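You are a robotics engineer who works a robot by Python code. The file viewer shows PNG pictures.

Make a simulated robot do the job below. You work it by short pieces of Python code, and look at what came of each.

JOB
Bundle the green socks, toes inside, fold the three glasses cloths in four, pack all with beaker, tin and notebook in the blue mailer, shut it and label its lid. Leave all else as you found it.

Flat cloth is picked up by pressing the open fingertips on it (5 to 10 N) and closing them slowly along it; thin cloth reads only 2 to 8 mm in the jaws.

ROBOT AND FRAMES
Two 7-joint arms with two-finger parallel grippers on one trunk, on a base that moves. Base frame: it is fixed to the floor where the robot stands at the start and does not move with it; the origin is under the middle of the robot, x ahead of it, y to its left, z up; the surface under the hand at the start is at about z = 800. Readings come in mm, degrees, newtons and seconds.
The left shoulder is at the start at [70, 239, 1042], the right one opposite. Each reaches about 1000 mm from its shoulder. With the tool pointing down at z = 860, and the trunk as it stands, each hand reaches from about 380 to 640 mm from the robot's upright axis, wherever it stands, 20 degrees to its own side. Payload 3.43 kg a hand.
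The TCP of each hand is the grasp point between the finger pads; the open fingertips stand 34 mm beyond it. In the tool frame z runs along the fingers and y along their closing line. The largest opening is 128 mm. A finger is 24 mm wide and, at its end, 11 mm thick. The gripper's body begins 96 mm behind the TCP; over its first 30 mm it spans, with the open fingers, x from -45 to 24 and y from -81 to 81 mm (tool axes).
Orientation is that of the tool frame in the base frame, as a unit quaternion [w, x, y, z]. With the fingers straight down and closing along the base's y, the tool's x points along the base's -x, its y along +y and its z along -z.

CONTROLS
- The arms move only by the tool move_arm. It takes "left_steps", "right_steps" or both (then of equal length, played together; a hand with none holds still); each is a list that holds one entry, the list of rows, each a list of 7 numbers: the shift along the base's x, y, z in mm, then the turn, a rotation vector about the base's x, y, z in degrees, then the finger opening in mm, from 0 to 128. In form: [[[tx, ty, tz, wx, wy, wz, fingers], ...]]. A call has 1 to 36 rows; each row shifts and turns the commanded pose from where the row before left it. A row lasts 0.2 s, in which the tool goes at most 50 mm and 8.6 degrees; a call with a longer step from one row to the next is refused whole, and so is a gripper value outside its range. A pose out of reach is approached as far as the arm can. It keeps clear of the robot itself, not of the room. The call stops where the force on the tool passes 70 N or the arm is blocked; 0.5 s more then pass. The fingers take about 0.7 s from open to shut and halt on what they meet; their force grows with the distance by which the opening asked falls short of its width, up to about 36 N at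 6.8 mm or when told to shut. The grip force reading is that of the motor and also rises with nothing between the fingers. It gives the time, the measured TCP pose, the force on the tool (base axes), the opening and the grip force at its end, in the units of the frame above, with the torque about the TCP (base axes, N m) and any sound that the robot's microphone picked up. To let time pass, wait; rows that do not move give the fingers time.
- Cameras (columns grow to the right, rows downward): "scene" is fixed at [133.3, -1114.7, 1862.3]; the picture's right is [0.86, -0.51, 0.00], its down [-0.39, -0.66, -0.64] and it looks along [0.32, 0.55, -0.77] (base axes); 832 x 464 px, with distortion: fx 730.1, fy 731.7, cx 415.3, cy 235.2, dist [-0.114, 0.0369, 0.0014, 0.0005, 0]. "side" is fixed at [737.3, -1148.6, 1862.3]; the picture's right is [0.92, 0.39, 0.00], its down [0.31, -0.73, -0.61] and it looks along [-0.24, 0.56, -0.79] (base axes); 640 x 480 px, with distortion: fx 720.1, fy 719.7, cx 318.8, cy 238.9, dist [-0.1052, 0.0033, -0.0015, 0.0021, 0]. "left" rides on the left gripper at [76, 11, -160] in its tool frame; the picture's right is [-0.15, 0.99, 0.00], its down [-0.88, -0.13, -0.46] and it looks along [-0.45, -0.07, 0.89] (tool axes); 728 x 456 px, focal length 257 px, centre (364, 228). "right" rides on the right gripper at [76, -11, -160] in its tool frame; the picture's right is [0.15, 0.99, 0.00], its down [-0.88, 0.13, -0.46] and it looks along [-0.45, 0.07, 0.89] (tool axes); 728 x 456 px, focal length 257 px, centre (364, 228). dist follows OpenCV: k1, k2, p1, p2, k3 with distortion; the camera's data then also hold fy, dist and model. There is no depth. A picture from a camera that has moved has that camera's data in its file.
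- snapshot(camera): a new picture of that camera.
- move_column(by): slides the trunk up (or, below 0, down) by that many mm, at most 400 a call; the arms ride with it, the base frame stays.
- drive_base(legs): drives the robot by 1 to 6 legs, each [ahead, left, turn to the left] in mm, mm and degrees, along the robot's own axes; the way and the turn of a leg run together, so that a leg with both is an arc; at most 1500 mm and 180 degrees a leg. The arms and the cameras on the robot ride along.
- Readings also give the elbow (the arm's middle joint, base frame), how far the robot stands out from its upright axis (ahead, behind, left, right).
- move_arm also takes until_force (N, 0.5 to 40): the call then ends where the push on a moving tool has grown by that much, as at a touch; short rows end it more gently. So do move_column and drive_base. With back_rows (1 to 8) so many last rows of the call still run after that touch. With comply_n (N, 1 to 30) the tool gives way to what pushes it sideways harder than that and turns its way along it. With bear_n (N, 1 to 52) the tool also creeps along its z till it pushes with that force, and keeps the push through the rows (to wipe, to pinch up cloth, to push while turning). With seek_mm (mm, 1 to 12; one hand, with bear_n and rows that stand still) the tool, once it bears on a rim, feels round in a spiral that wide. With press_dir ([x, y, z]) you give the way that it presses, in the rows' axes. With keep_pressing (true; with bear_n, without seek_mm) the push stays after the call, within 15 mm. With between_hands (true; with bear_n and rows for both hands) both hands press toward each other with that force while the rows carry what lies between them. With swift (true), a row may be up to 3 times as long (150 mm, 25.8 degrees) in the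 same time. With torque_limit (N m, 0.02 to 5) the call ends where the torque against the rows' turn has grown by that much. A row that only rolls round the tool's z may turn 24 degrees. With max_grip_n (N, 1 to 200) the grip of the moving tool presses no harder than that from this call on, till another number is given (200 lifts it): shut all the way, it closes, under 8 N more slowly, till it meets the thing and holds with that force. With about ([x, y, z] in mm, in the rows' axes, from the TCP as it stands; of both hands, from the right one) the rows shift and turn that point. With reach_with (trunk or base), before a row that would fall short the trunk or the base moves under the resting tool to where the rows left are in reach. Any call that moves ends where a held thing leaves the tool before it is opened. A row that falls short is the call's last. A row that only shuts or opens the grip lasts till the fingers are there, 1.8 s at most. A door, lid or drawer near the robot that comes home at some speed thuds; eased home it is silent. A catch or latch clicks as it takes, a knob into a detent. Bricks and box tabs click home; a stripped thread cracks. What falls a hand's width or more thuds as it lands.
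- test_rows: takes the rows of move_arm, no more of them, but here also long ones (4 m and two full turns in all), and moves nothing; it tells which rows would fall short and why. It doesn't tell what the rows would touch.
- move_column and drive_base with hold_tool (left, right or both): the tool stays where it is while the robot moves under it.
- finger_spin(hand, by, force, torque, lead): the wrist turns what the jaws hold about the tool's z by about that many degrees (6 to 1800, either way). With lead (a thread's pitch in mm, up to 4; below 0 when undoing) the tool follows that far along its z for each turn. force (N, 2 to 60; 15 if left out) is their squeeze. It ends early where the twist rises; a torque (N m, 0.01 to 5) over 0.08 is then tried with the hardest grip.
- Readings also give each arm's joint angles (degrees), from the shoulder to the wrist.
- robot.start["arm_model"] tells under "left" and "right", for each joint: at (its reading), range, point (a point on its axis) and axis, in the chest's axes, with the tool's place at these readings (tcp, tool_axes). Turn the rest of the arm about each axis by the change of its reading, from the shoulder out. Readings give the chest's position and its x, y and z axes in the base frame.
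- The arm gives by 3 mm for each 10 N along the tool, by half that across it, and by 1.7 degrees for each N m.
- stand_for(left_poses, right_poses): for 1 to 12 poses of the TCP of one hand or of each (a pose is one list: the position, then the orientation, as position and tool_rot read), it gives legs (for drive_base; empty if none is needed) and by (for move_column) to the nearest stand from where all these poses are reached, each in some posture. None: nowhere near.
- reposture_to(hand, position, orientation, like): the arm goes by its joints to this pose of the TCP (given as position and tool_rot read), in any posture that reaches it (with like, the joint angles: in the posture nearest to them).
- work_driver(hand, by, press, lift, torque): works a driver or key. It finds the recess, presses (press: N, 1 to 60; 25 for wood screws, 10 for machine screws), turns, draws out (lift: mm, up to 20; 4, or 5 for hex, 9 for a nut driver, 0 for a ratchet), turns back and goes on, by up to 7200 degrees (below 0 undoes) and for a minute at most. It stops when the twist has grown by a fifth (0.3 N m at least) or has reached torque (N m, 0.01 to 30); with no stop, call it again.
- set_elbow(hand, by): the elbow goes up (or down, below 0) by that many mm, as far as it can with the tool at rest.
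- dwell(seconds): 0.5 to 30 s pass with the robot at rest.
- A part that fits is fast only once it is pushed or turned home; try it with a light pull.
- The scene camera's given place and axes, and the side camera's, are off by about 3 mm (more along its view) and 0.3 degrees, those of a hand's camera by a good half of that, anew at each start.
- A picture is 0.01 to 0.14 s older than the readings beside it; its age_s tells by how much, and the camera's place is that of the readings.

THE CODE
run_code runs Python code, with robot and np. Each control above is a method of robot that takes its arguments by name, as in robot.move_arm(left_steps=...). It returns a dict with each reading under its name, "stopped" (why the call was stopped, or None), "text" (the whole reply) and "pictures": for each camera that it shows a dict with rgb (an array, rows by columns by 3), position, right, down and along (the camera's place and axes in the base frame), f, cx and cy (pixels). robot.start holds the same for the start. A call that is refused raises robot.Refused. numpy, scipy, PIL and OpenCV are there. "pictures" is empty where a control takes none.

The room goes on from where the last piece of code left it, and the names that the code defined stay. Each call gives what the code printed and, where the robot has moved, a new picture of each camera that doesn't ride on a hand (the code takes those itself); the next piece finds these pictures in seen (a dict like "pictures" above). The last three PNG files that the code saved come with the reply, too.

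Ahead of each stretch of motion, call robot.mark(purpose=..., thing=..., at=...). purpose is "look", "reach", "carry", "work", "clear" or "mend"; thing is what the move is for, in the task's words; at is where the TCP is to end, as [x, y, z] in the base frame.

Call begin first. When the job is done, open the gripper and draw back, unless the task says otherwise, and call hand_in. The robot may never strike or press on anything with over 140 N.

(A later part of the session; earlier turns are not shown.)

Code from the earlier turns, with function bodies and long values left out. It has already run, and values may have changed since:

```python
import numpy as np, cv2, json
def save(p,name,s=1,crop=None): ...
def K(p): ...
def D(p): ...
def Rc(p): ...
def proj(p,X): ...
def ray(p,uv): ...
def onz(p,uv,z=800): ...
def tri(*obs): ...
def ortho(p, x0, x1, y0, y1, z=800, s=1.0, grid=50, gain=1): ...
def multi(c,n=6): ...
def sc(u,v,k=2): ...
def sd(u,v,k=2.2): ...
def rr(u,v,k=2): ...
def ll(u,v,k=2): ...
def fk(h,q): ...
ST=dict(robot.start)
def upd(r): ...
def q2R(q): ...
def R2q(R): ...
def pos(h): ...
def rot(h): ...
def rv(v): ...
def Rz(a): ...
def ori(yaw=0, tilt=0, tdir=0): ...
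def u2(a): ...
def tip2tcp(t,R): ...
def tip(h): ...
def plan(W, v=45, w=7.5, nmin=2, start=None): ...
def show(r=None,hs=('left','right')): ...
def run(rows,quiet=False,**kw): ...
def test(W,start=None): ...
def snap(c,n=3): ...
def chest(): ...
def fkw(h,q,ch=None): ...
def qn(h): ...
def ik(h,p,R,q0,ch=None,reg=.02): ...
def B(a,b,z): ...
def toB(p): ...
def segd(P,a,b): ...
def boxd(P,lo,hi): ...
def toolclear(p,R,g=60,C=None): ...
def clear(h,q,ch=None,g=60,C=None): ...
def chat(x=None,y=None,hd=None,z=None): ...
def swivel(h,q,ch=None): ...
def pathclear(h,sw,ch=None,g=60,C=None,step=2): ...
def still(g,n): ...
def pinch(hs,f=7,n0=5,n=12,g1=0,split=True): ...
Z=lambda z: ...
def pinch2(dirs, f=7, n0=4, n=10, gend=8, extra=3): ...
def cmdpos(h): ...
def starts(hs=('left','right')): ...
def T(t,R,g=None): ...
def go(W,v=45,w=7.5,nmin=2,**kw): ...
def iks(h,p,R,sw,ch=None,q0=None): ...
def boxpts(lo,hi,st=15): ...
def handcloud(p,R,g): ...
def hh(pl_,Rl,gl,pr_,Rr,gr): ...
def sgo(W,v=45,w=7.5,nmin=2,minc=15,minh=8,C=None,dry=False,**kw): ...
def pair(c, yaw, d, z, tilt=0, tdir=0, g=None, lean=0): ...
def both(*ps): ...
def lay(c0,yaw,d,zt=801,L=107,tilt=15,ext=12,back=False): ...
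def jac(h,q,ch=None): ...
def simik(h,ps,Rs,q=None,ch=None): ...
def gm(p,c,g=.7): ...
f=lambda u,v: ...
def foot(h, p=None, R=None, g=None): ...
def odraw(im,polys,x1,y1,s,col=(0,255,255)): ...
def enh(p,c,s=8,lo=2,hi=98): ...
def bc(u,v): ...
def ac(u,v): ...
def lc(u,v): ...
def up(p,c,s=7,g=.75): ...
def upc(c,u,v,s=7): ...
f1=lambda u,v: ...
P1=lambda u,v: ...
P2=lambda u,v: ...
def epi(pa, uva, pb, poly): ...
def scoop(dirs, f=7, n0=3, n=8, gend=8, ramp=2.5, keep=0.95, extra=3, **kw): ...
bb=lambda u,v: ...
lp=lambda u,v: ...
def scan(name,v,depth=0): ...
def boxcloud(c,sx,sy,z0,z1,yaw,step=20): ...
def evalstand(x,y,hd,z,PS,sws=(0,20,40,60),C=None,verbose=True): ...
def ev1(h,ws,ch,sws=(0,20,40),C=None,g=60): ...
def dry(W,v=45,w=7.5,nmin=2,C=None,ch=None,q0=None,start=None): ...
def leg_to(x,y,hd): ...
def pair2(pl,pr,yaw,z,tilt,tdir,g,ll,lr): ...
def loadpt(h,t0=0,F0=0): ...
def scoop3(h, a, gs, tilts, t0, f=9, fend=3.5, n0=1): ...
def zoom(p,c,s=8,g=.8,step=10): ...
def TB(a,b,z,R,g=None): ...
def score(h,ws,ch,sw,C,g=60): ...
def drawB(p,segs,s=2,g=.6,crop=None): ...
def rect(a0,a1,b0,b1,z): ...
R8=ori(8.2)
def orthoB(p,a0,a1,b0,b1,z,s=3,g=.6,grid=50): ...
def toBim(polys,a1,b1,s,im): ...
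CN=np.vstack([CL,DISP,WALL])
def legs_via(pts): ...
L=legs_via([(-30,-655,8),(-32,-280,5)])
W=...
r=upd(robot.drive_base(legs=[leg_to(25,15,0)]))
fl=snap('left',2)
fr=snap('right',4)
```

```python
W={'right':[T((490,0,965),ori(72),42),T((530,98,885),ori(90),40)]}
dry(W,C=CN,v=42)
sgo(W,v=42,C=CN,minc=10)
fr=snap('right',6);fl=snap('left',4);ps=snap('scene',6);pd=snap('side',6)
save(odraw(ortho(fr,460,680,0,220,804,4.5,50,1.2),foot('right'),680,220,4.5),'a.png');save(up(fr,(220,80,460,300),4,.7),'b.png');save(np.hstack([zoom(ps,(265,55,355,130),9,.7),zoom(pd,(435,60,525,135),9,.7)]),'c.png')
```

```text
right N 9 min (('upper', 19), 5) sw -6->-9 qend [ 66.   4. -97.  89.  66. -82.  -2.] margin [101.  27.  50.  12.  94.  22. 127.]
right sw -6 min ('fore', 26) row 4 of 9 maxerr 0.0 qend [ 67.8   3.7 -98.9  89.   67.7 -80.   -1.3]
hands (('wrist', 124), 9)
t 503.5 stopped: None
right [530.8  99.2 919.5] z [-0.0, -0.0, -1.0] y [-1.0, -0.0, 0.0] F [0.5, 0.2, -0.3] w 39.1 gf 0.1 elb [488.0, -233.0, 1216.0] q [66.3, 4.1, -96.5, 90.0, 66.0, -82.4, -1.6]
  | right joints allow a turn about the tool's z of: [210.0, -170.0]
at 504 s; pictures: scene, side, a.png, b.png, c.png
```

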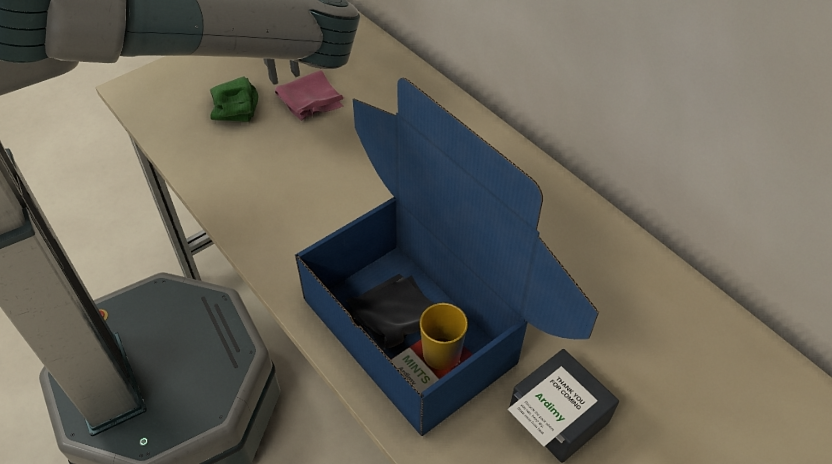

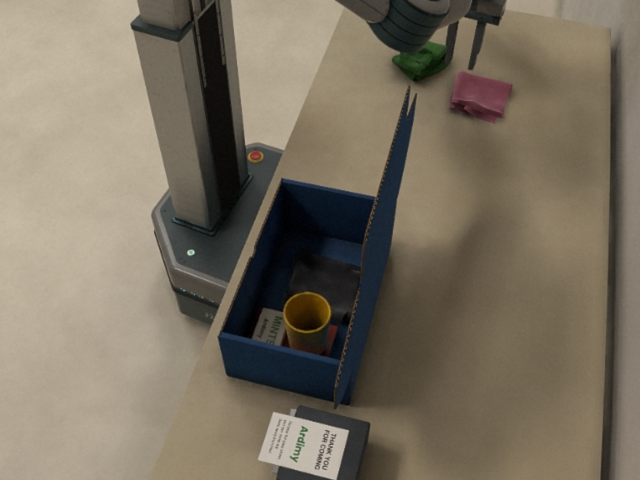

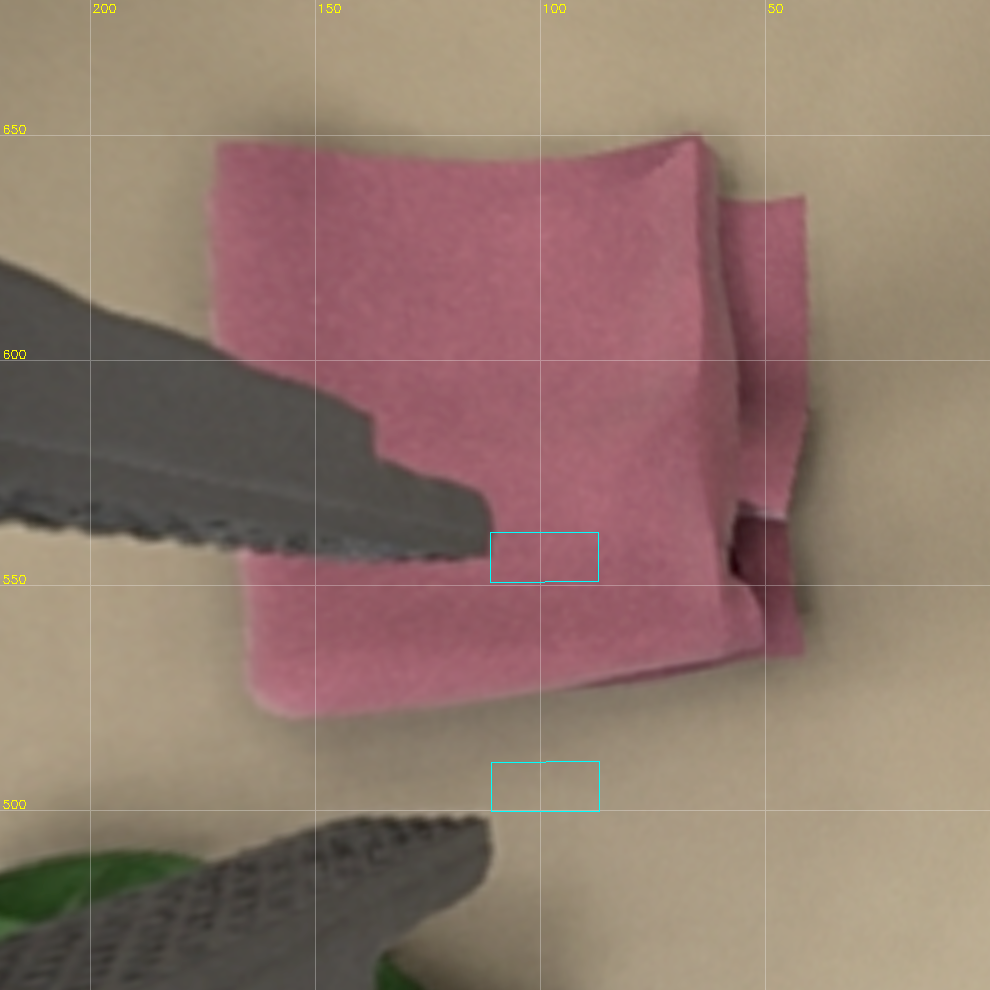

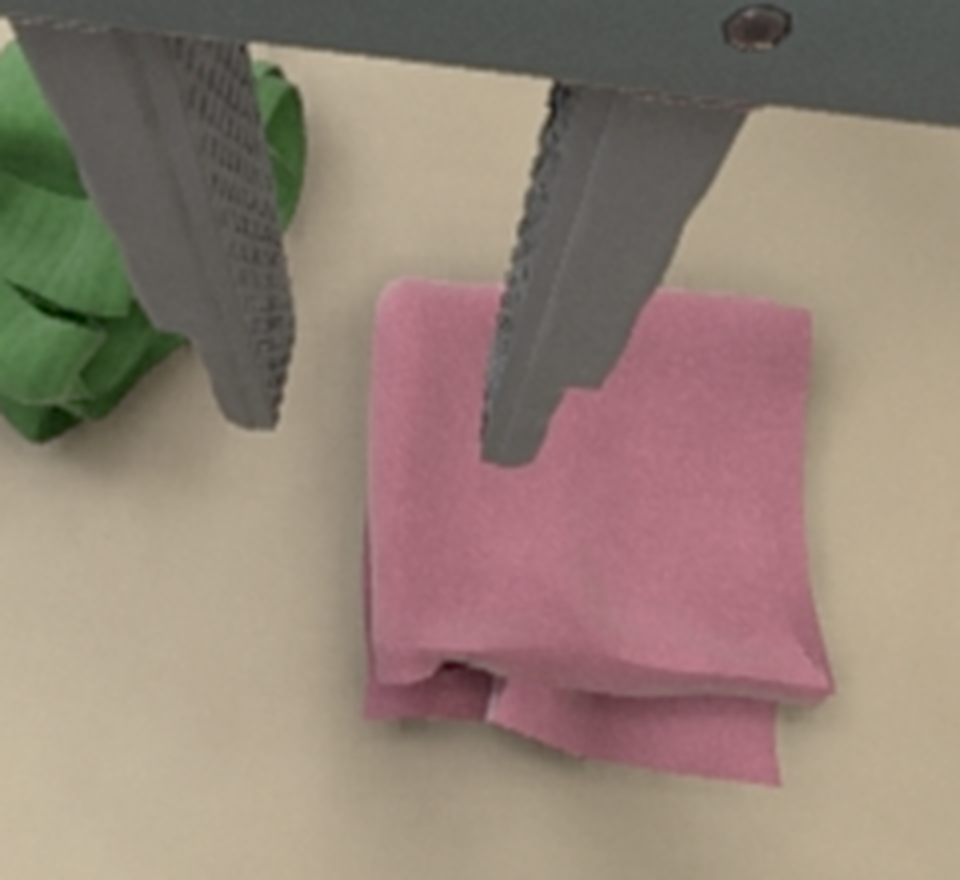

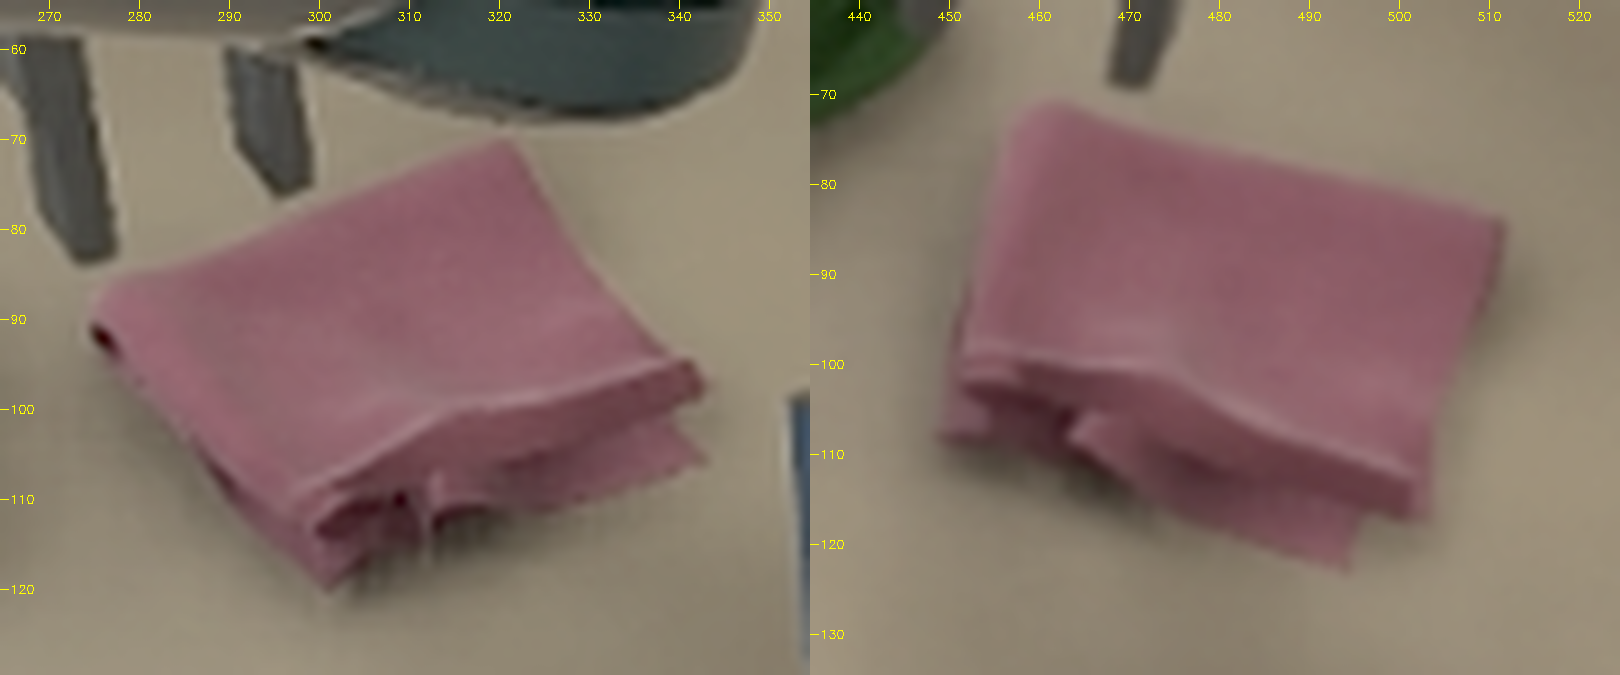

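```python
Rs_=ori(96.5,3.5,6.5)
W={'right':[T((533,105,840),Rs_,38),T((533.5,106,808),Rs_,38)]}
dry(W,C=CN,v=30)
sgo(W,v=30,C=CN,minc=10,quiet=True)
robot.mark(purpose='work',thing='pink glasses cloth',at=[548,108,837])
r=run({'right':scoop3('right',6.5,[34,30,26,22,18,14,11],[3.7,4,4.4,4.9,5.4,6,6.5],3.5,n0=4)},bear_n=6,max_grip_n=22)
r=run({'right':scoop3('right',6.5,[6,0],[6.5,6.5],6.5,n0=0)+still(0,2)},bear_n=2.5)
fr=snap('right');save(up(fr,(220,80,460,300),4,.7),'b.png')
```

```text
right N 4 min (('fore', 59), 4) sw -9->-8 qend [  61.    2. -102.   83.   58.  -75.   -8.] margin [104.  25.  45.  54.  98.  33. 164.]
right sw -9 min ('fore', 56) row 4 of 4 maxerr 0.0 qend [  60.5    2.3 -100.8   82.6   57.8  -75.1   -9.1]
hands (('wrist', 125), 0)
t 507.4 stopped: None
right [541.1 107.4 835.3] z [0.11, 0.02, -0.99] y [-0.99, -0.11, -0.11] F [-3.4, -1.5, 5.4] w 11.3 gf 5.0 elb [466.0, -217.0, 1174.0] q [60.5, 2.0, -101.8, 82.2, 54.9, -73.7, -7.6]
  | right joints allow a turn about the tool's z of: [220.0, -180.0]
t 508.5 stopped: None
right [547.9 107.6 835.7] z [0.11, 0.02, -0.99] y [-0.99, -0.11, -0.11] F [-0.4, -0.5, 1.7] w 2.5 gf 19.0 elb [467.0, -216.0, 1176.0] q [60.6, 1.9, -101.6, 81.4, 54.9, -73.5, -8.3]
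  | left_mean force: [0.06, 0.14, -0.3]
  | right_mean force: [-0.58, 0.08, 2.83]
  | right joints allow a turn about the tool's z of: [220.0, -180.0]
at 509 s; pictures: scene, side, b.png
```

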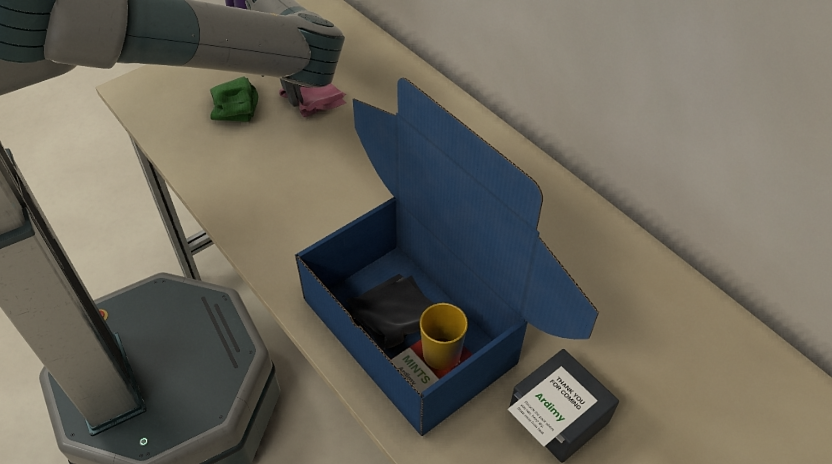

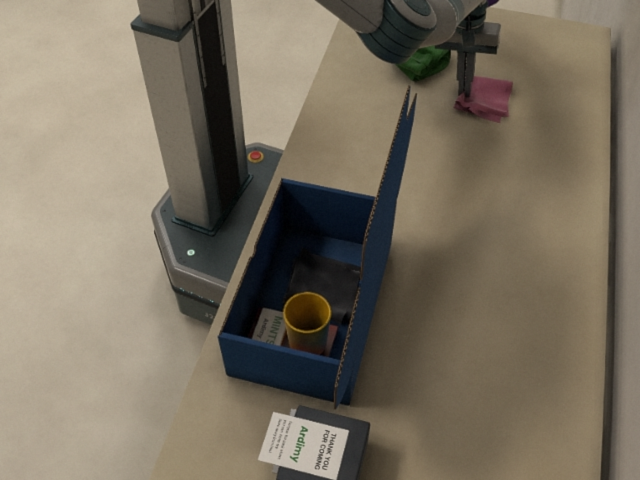

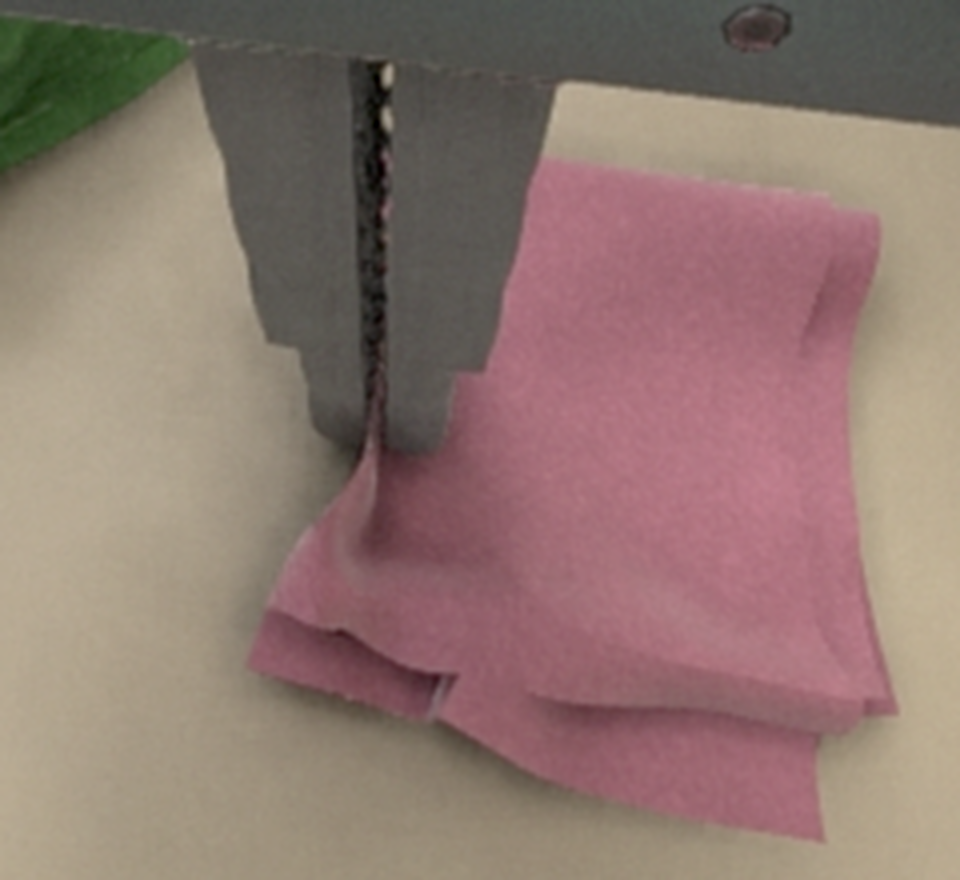

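```python
robot.mark(purpose='carry',thing='pink glasses cloth',at=[562,109,880])
sgo({'right':[T((556,108.5,822),ori(96.5,5,6.5),0),T((562,109,848),ori(96.5,3,6.5),0)]},v=16,C=CN,minc=10)
fr=snap('right',4);ps=snap('scene',6);pd=snap('side',6)
save(up(fr,(220,80,460,300),4,.7),'b.png');save(np.hstack([zoom(ps,(265,55,355,130),9,.7),zoom(pd,(435,60,525,135),9,.7)]),'c.png')
```

```text
right sw -8 min ('fore', 57) row 0 of 4 maxerr 0.0 qend [ 64.3   2.1 -98.2  81.5  62.4 -77.2 -12.2]
hands (('wrist', 125), 4)
t 510.6 stopped: None
right [560.2 109.1 881.8] z [0.05, 0.0, -1.0] y [-0.99, -0.11, -0.05] F [0.6, -0.4, -1.0] w 2.5 gf 18.9 elb [480.0, -216.0, 1201.0] q [64.2, 1.8, -98.1, 82.0, 61.8, -78.0, -11.5]
  | right joints allow a turn about the tool's z of: [220.0, -160.0]
at 511 s; pictures: scene, side, b.png, c.png
```

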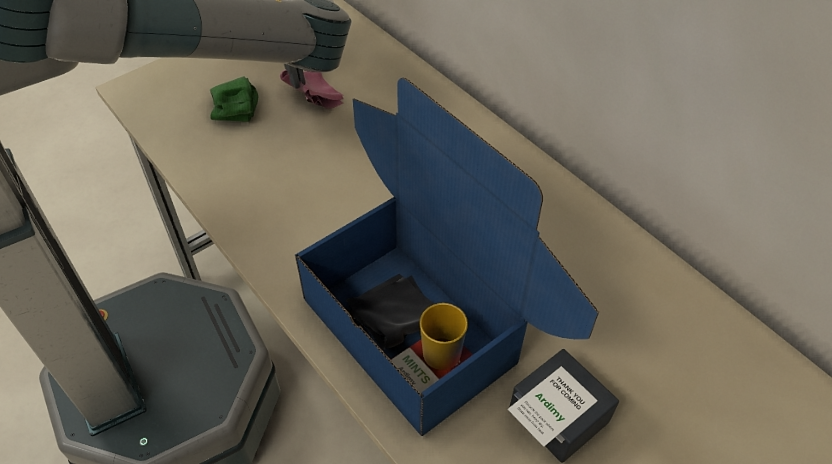

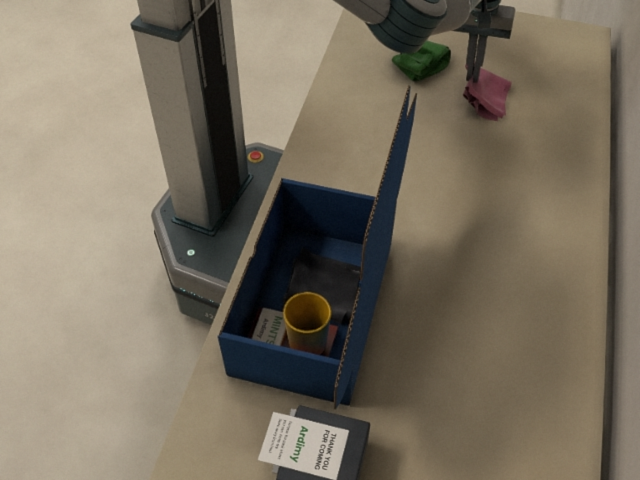

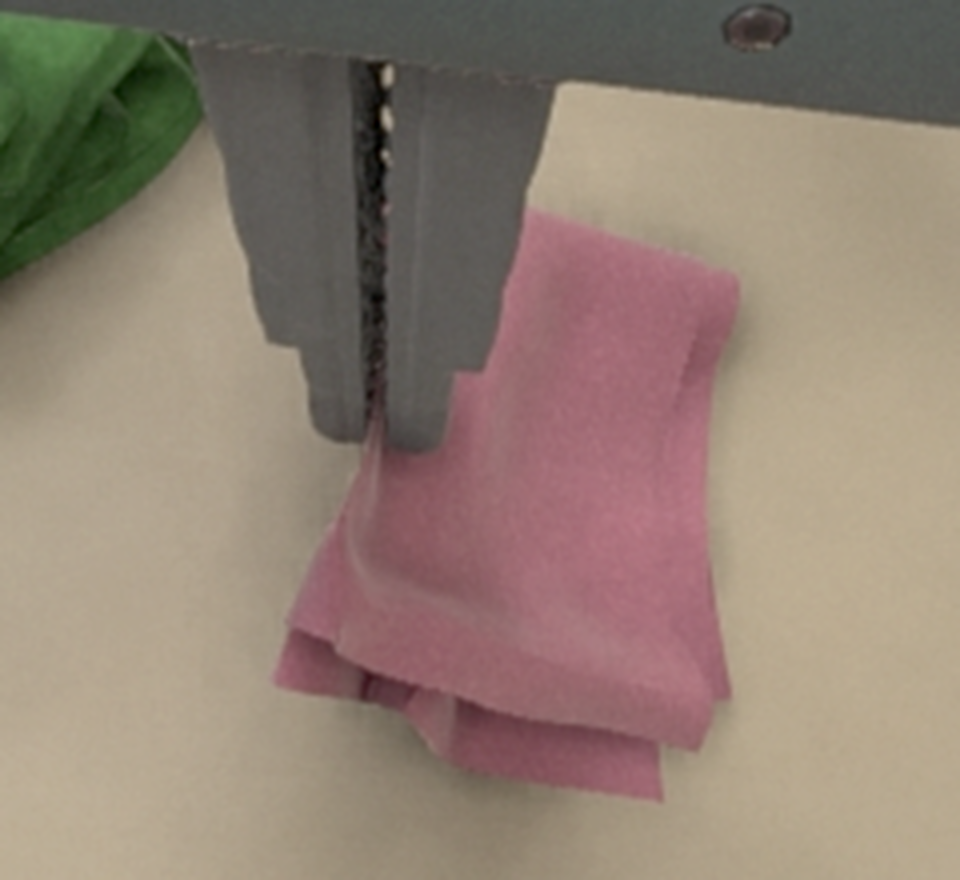

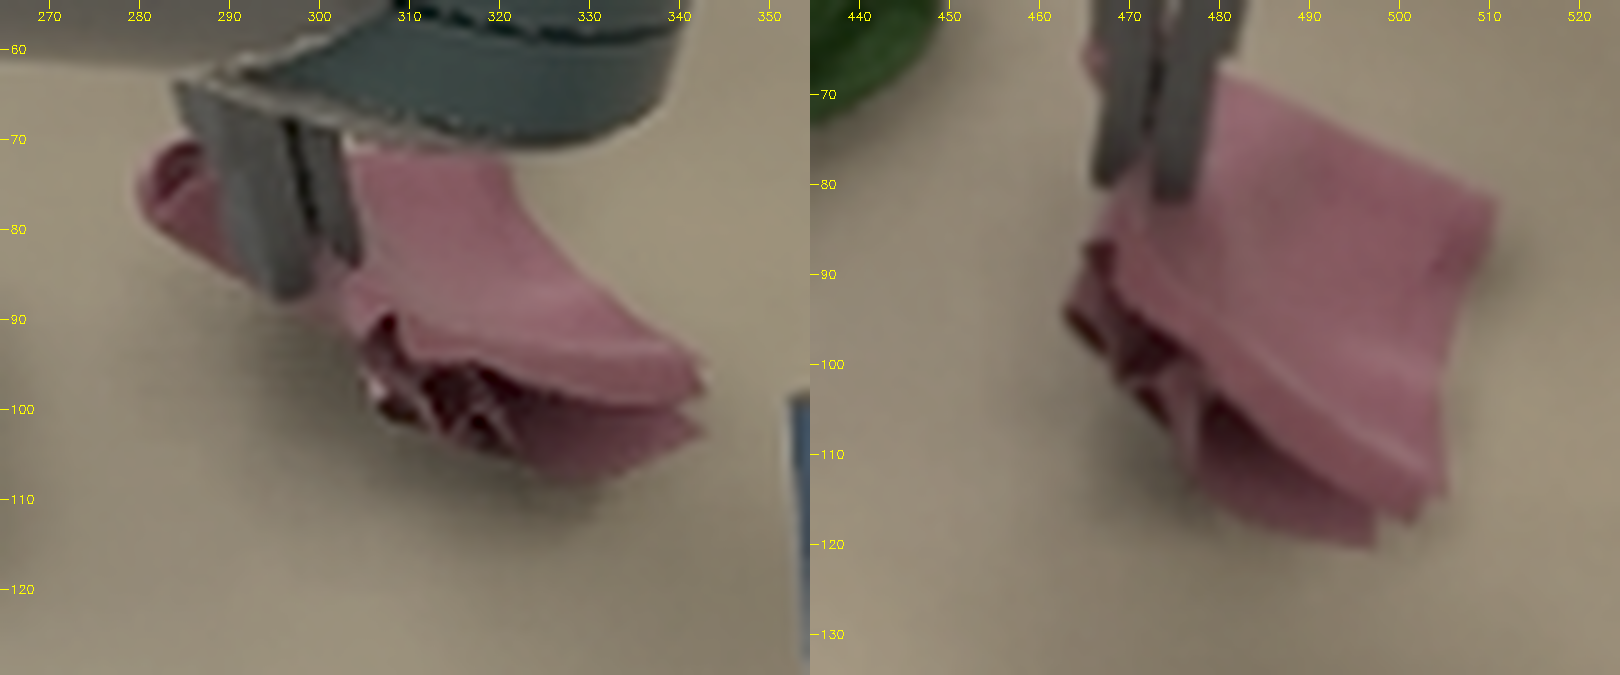

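```python
sgo({'right':[T((572,110,895),ori(96.5),0),T((560,100,945),ori(96.5),0)]},v=28,C=CN,minc=10)
fr=snap('right',4);ps=snap('scene',6);pd=snap('side',6);fl=snap('left',3)
save(up(fr,(260,80,460,290),4,.7),'b.png');save(np.hstack([zoom(ps,(255,20,365,125),7,.7),zoom(pd,(425,20,535,125),7,.7)]),'c.png');save(fl,'a.png',1.5)
```

```text
right sw -9 min ('fore', 73) row 0 of 5 maxerr 0.0 qend [ 71.1   4.5 -92.7  89.3  71.1 -85.5 -10.9]
hands (('wrist', 113), 2)
t 512.1 stopped: None
right [560.5 100.6 979. ] z [-0.0, 0.01, -1.0] y [-0.99, -0.11, 0.0] F [0.8, 0.2, -1.1] w 2.5 gf 18.6 elb [502.0, -234.9, 1252.0] q [71.2, 4.4, -92.7, 89.6, 71.2, -85.5, -10.3]
  | right joints allow a turn about the tool's z of: [200.0, -160.0]
at 513 s; pictures: scene, side, b.png, c.png, a.png
```

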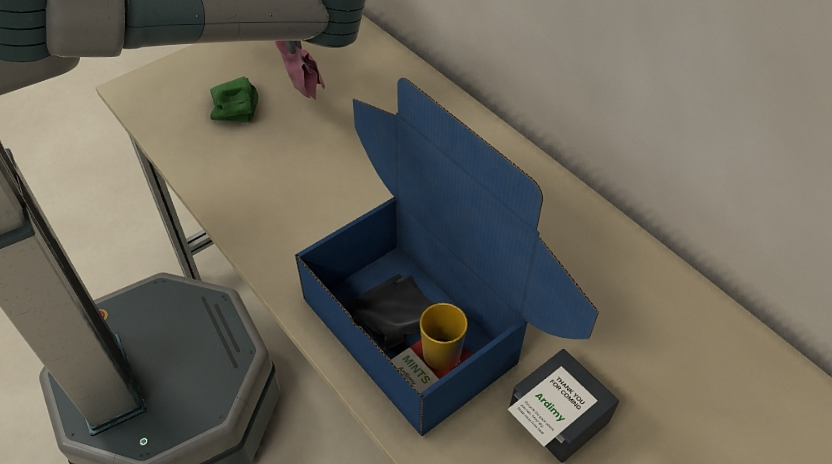

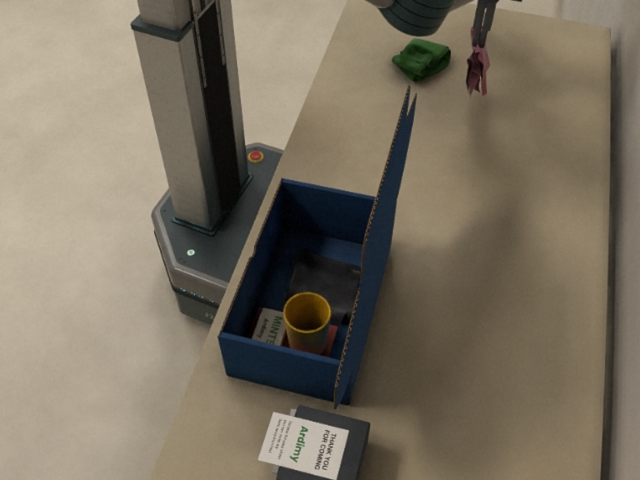

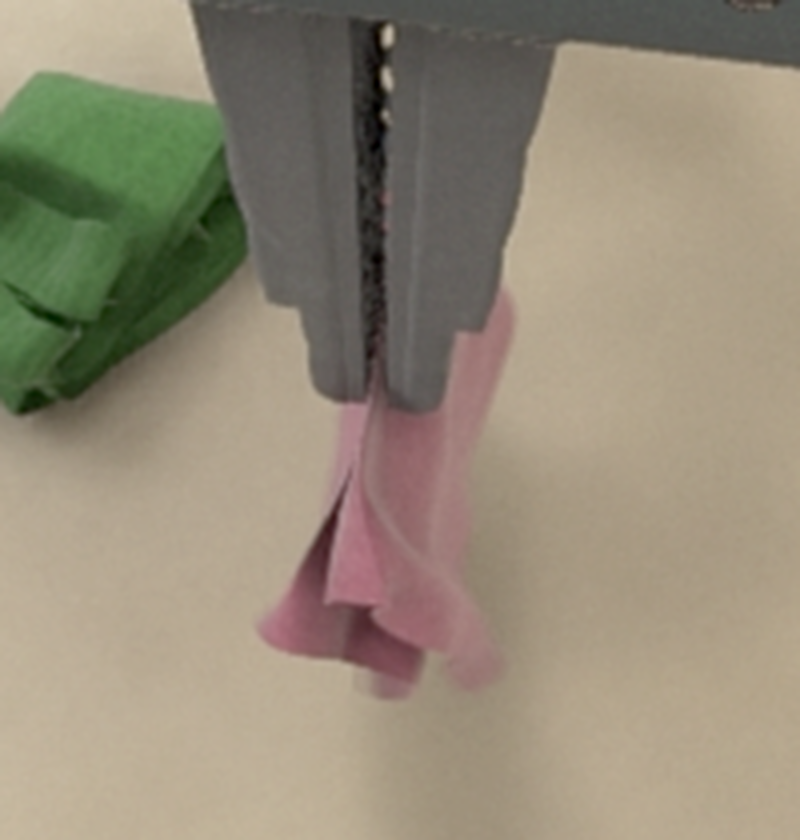

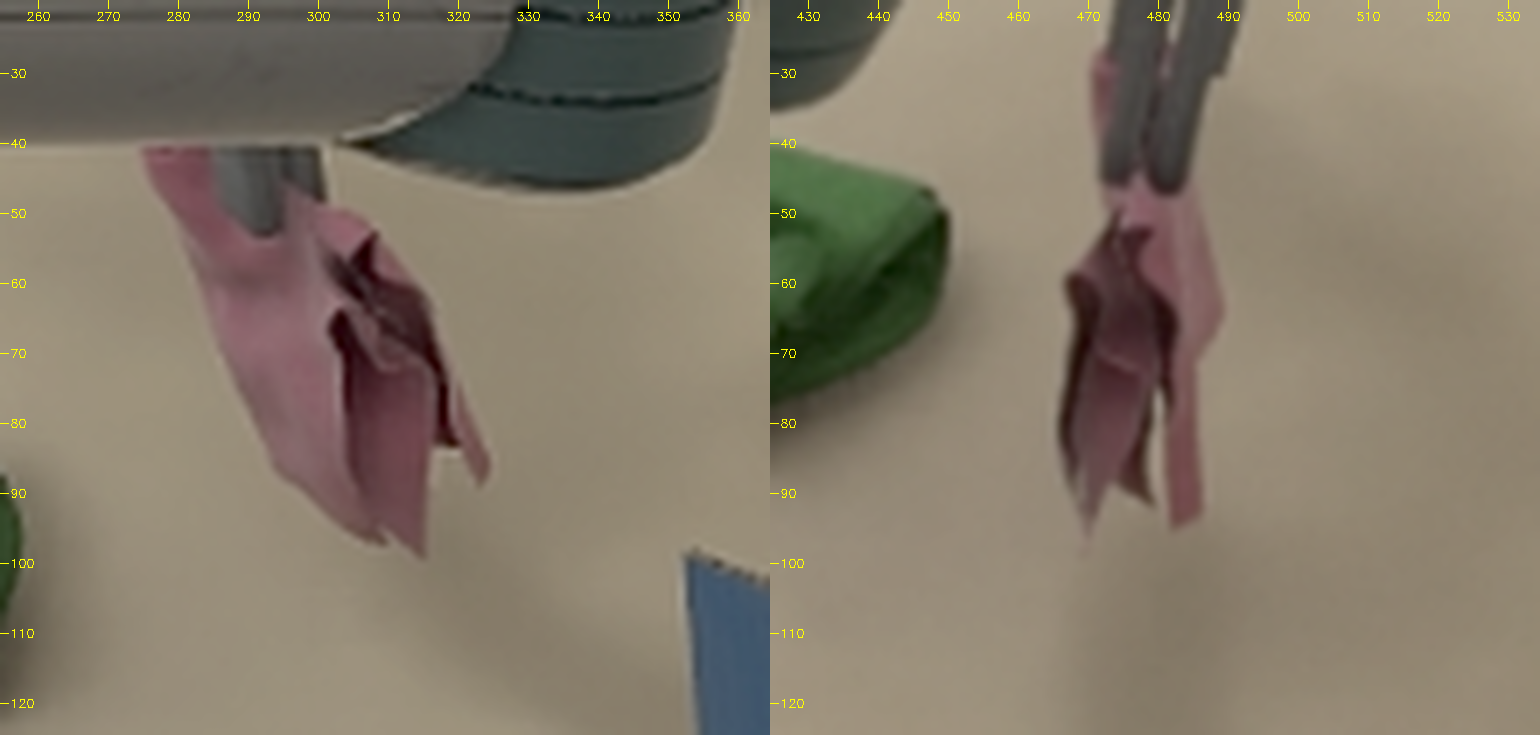

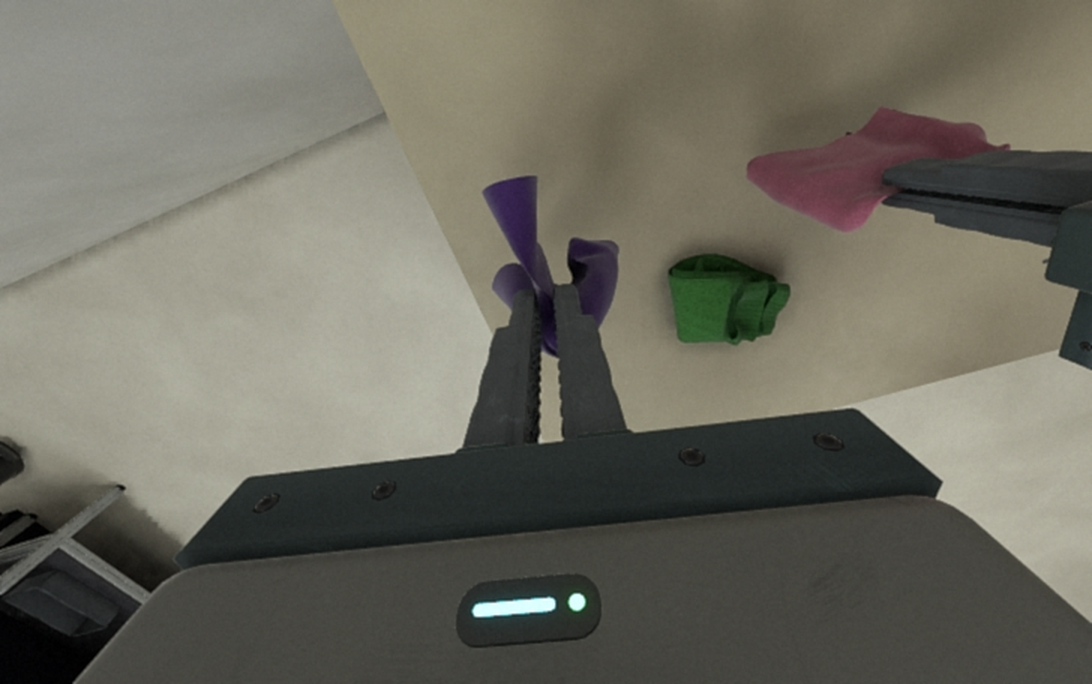

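```python
W={'right':[T((470,-20,1010),ori(70),0),T((420,-230,1065),ori(35),0),TB(-110,110,262,ori(12),0),TB(-101,25,215,R8,0),TB(-100,-2,150,R8,0)]}
dry(W,C=CN,v=42)
robot.mark(purpose='carry',thing='pink glasses cloth',at=[452,-423,852])
sgo(W,v=42,C=CN,minc=10)
fr=snap('right',4);ps=snap('scene',4);pd=snap('side',4)
save(gm(fr,(200,50,540,300),.6),'b.png',3);save(np.hstack([zoom(ps,(290,220,490,420),4,.5,20),zoom(pd,(200,170,400,370),4,.5,20)]),'c.png')
```

```text
right N 19 min (('upper', 27), 4) sw -9->15 qend [ 60.  82. -84. 108.  78. -68.  19.] margin [ 98.  27.  54.   2.  82.  18. 122.]
right sw -9 min ('upper', 31) row 4 of 19 maxerr 0.0 qend [  6.3  69.9 -15.3 107.4  68.6 -88.   13. ]
hands (('wrist', 123), 0)
t 517.8 stopped: None
right [ 468.4 -534.1  983.5] z [0.0, -0.0, -1.0] y [-0.15, 0.99, -0.0] F [0.7, -0.1, -0.8] w 2.5 gf 19.3 elb [174.0, -652.0, 1347.0] q [57.8, 82.0, -81.5, 108.6, 77.5, -69.3, 19.8]
  | right joints allow a turn about the tool's z of: [150.0, -190.0]
at 518 s; pictures: scene, side, b.png, c.png
```

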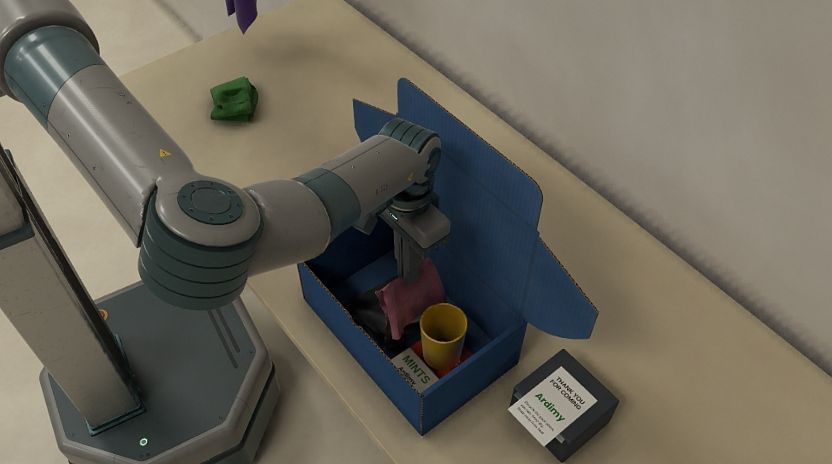

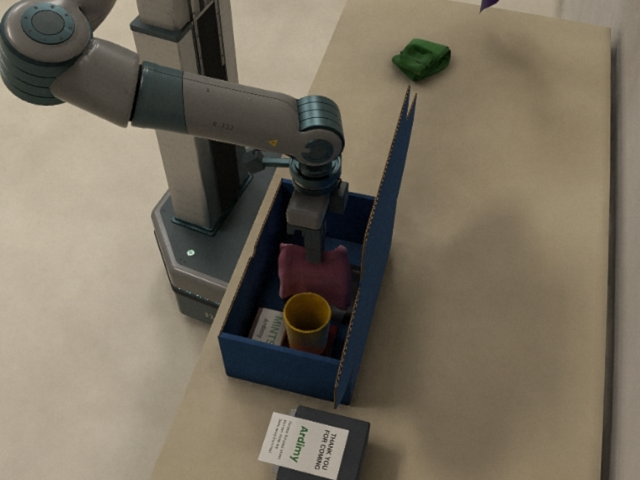

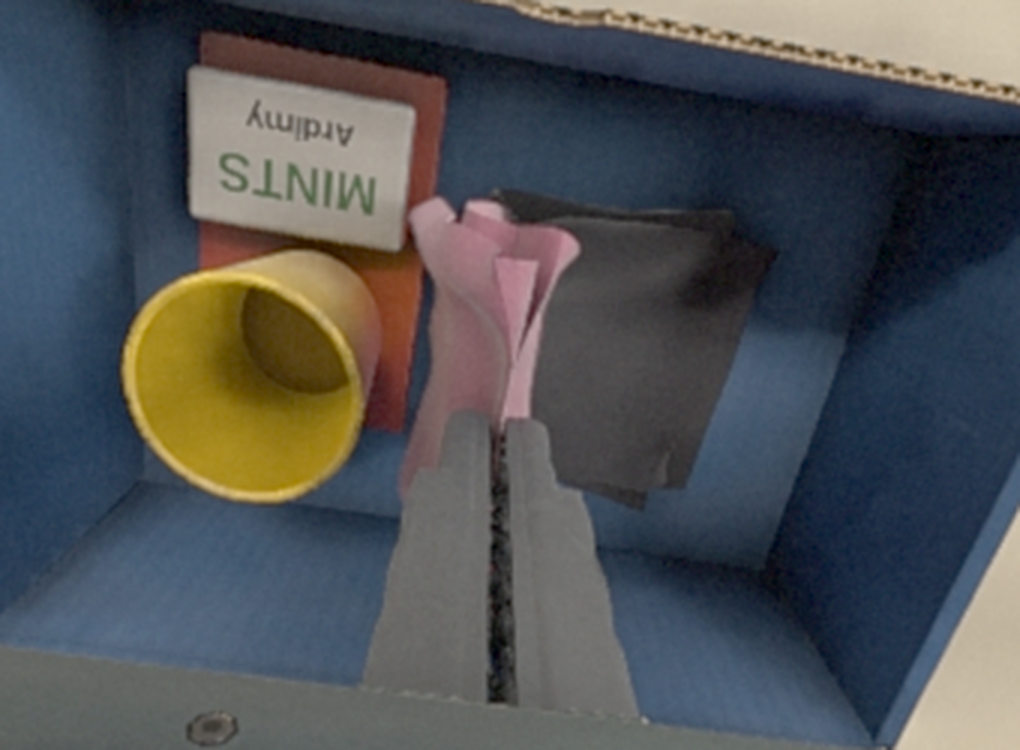

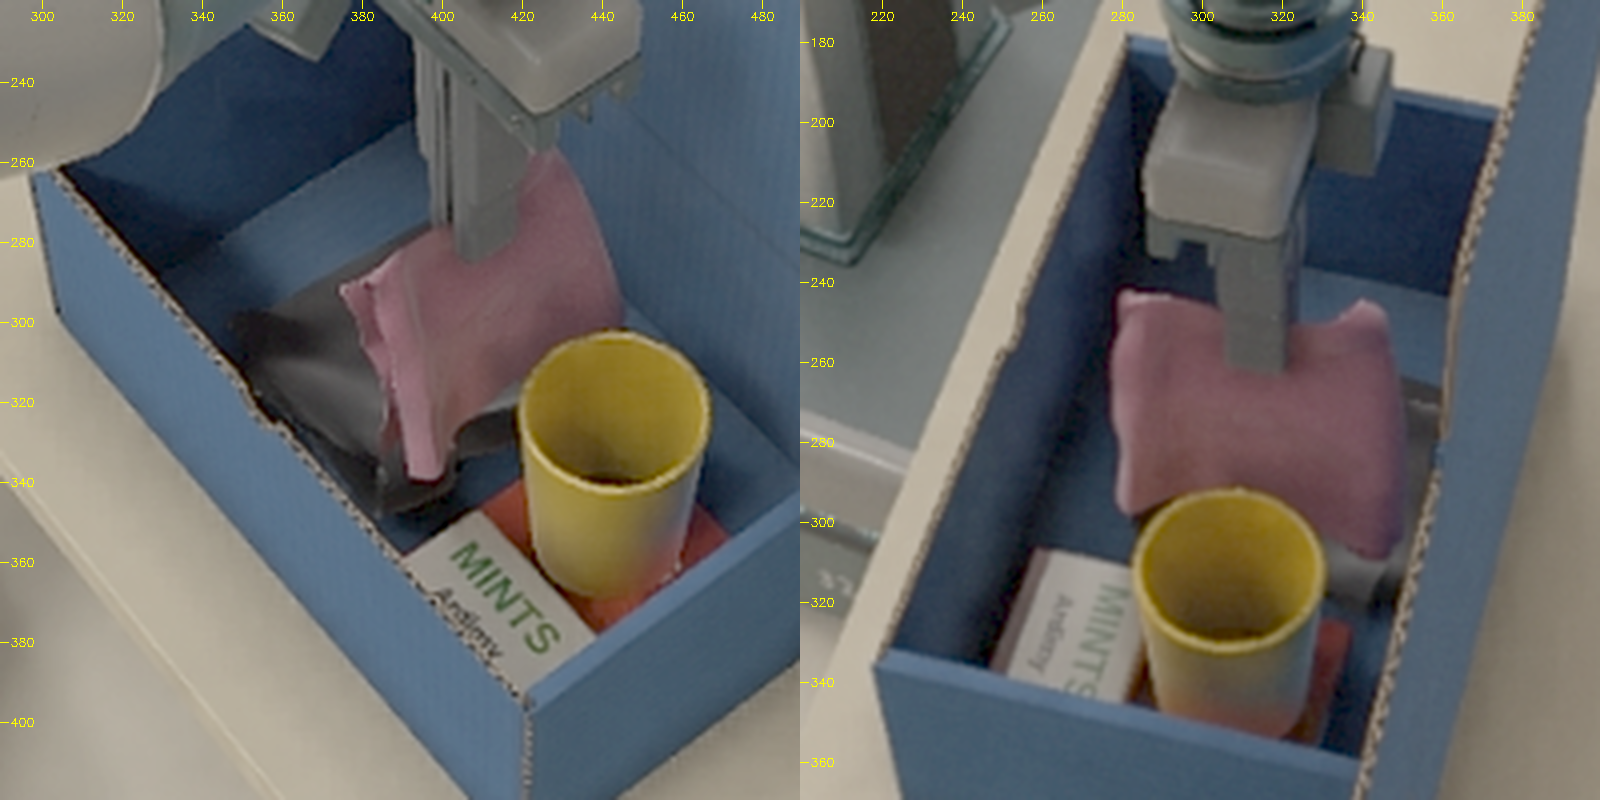

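```python
import inspect
ps=snap('scene',3); pd=snap('side',3); pr=snap('right',3)
save(ps['rgb'],'a.png',1.6); save(pd['rgb'],'b.png',1.6); save(pr['rgb'],'c.png',1.6)
print(pos('left'),pos('right'),tip('right'))
```

```text
[ 559.7  353.  1081.6] [ 468.4 -534.1  983.5] [ 468.4 -534.2  949.5]
at 518 s; pictures: a.png, b.png, c.png
```

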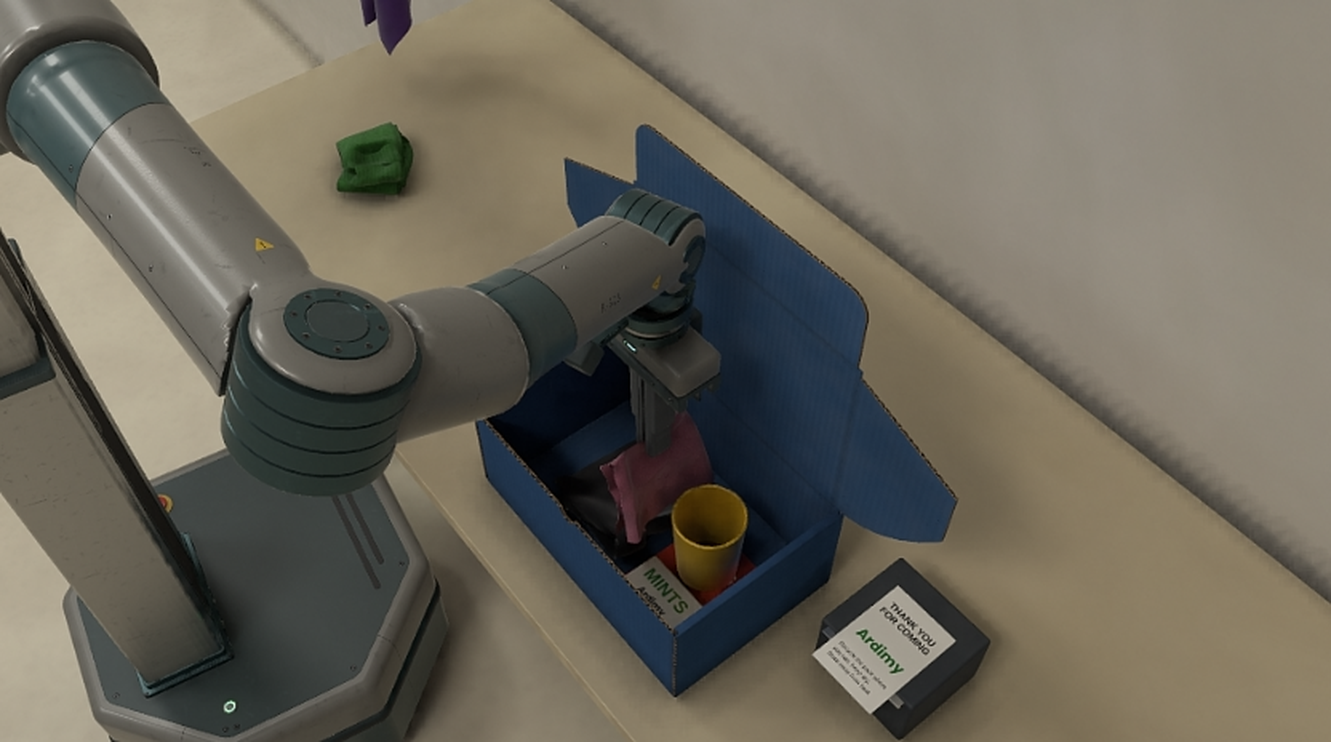

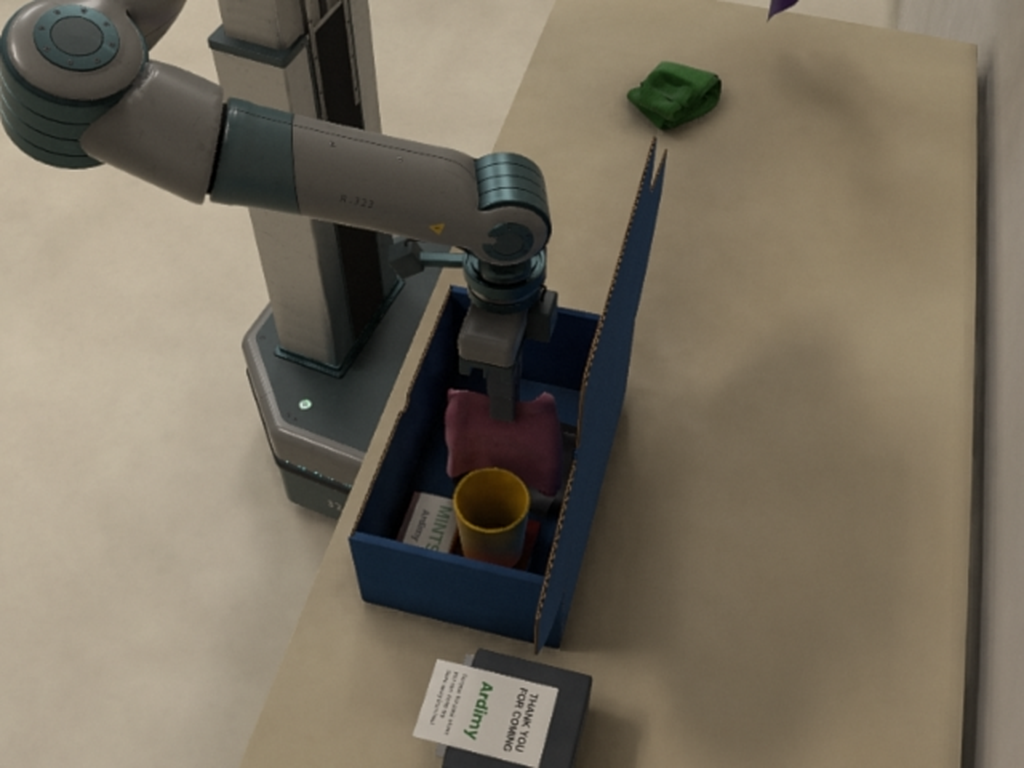

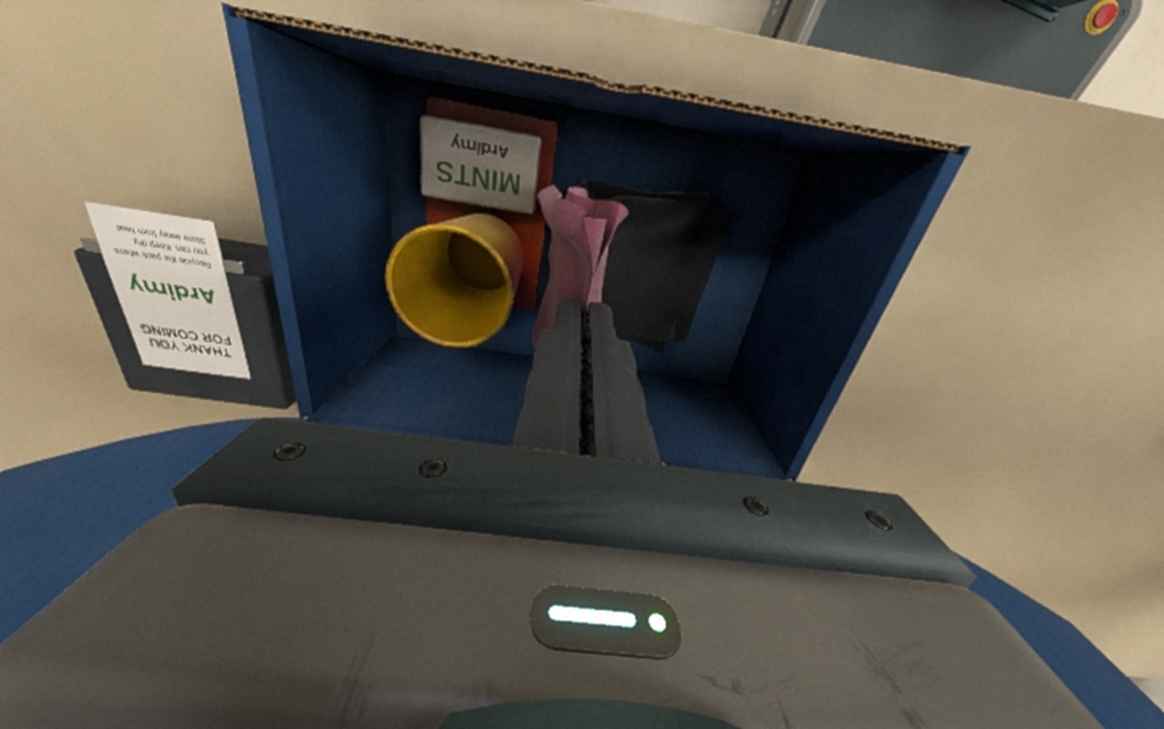

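```python
R4=ori(8.2,4,-81.8);R8t=ori(8.2,8,-81.8)
W={'right':[TB(-100,14,122,R8),TB(-100,58,68,R4),TB(-100,110,18,R8t)]}
robot.mark(purpose='carry',thing='pink glasses cloth',at=list(map(float,W['right'][-1][0])))
r=sgo(W,v=24,C=CN,minc=3)
ps=snap('scene',3); pd=snap('side',3); pr=snap('right',3)
save(gm(pr,None,0.6) if False else pr['rgb'],'c.png',1.6)
```

```text
right sw 14 min ('body', 14) row 9 of 9 maxerr 0.0 qend [ 46.1  65.  -86.5 111.4  51.4 -69.9  47.3]
hands (('body', 608), 9)
t 520.8 stopped: None
right [ 451.1 -418.7  852.4] z [0.02, -0.14, -0.99] y [-0.14, 0.98, -0.14] F [0.7, -0.3, -0.3] w 2.5 gf 19.2 elb [253.0, -609.0, 1257.0] q [50.0, 65.5, -91.5, 112.4, 51.5, -68.6, 49.2]
  | right joints allow a turn about the tool's z of: [130.0, -240.0]
at 521 s; pictures: scene, side, c.png
```

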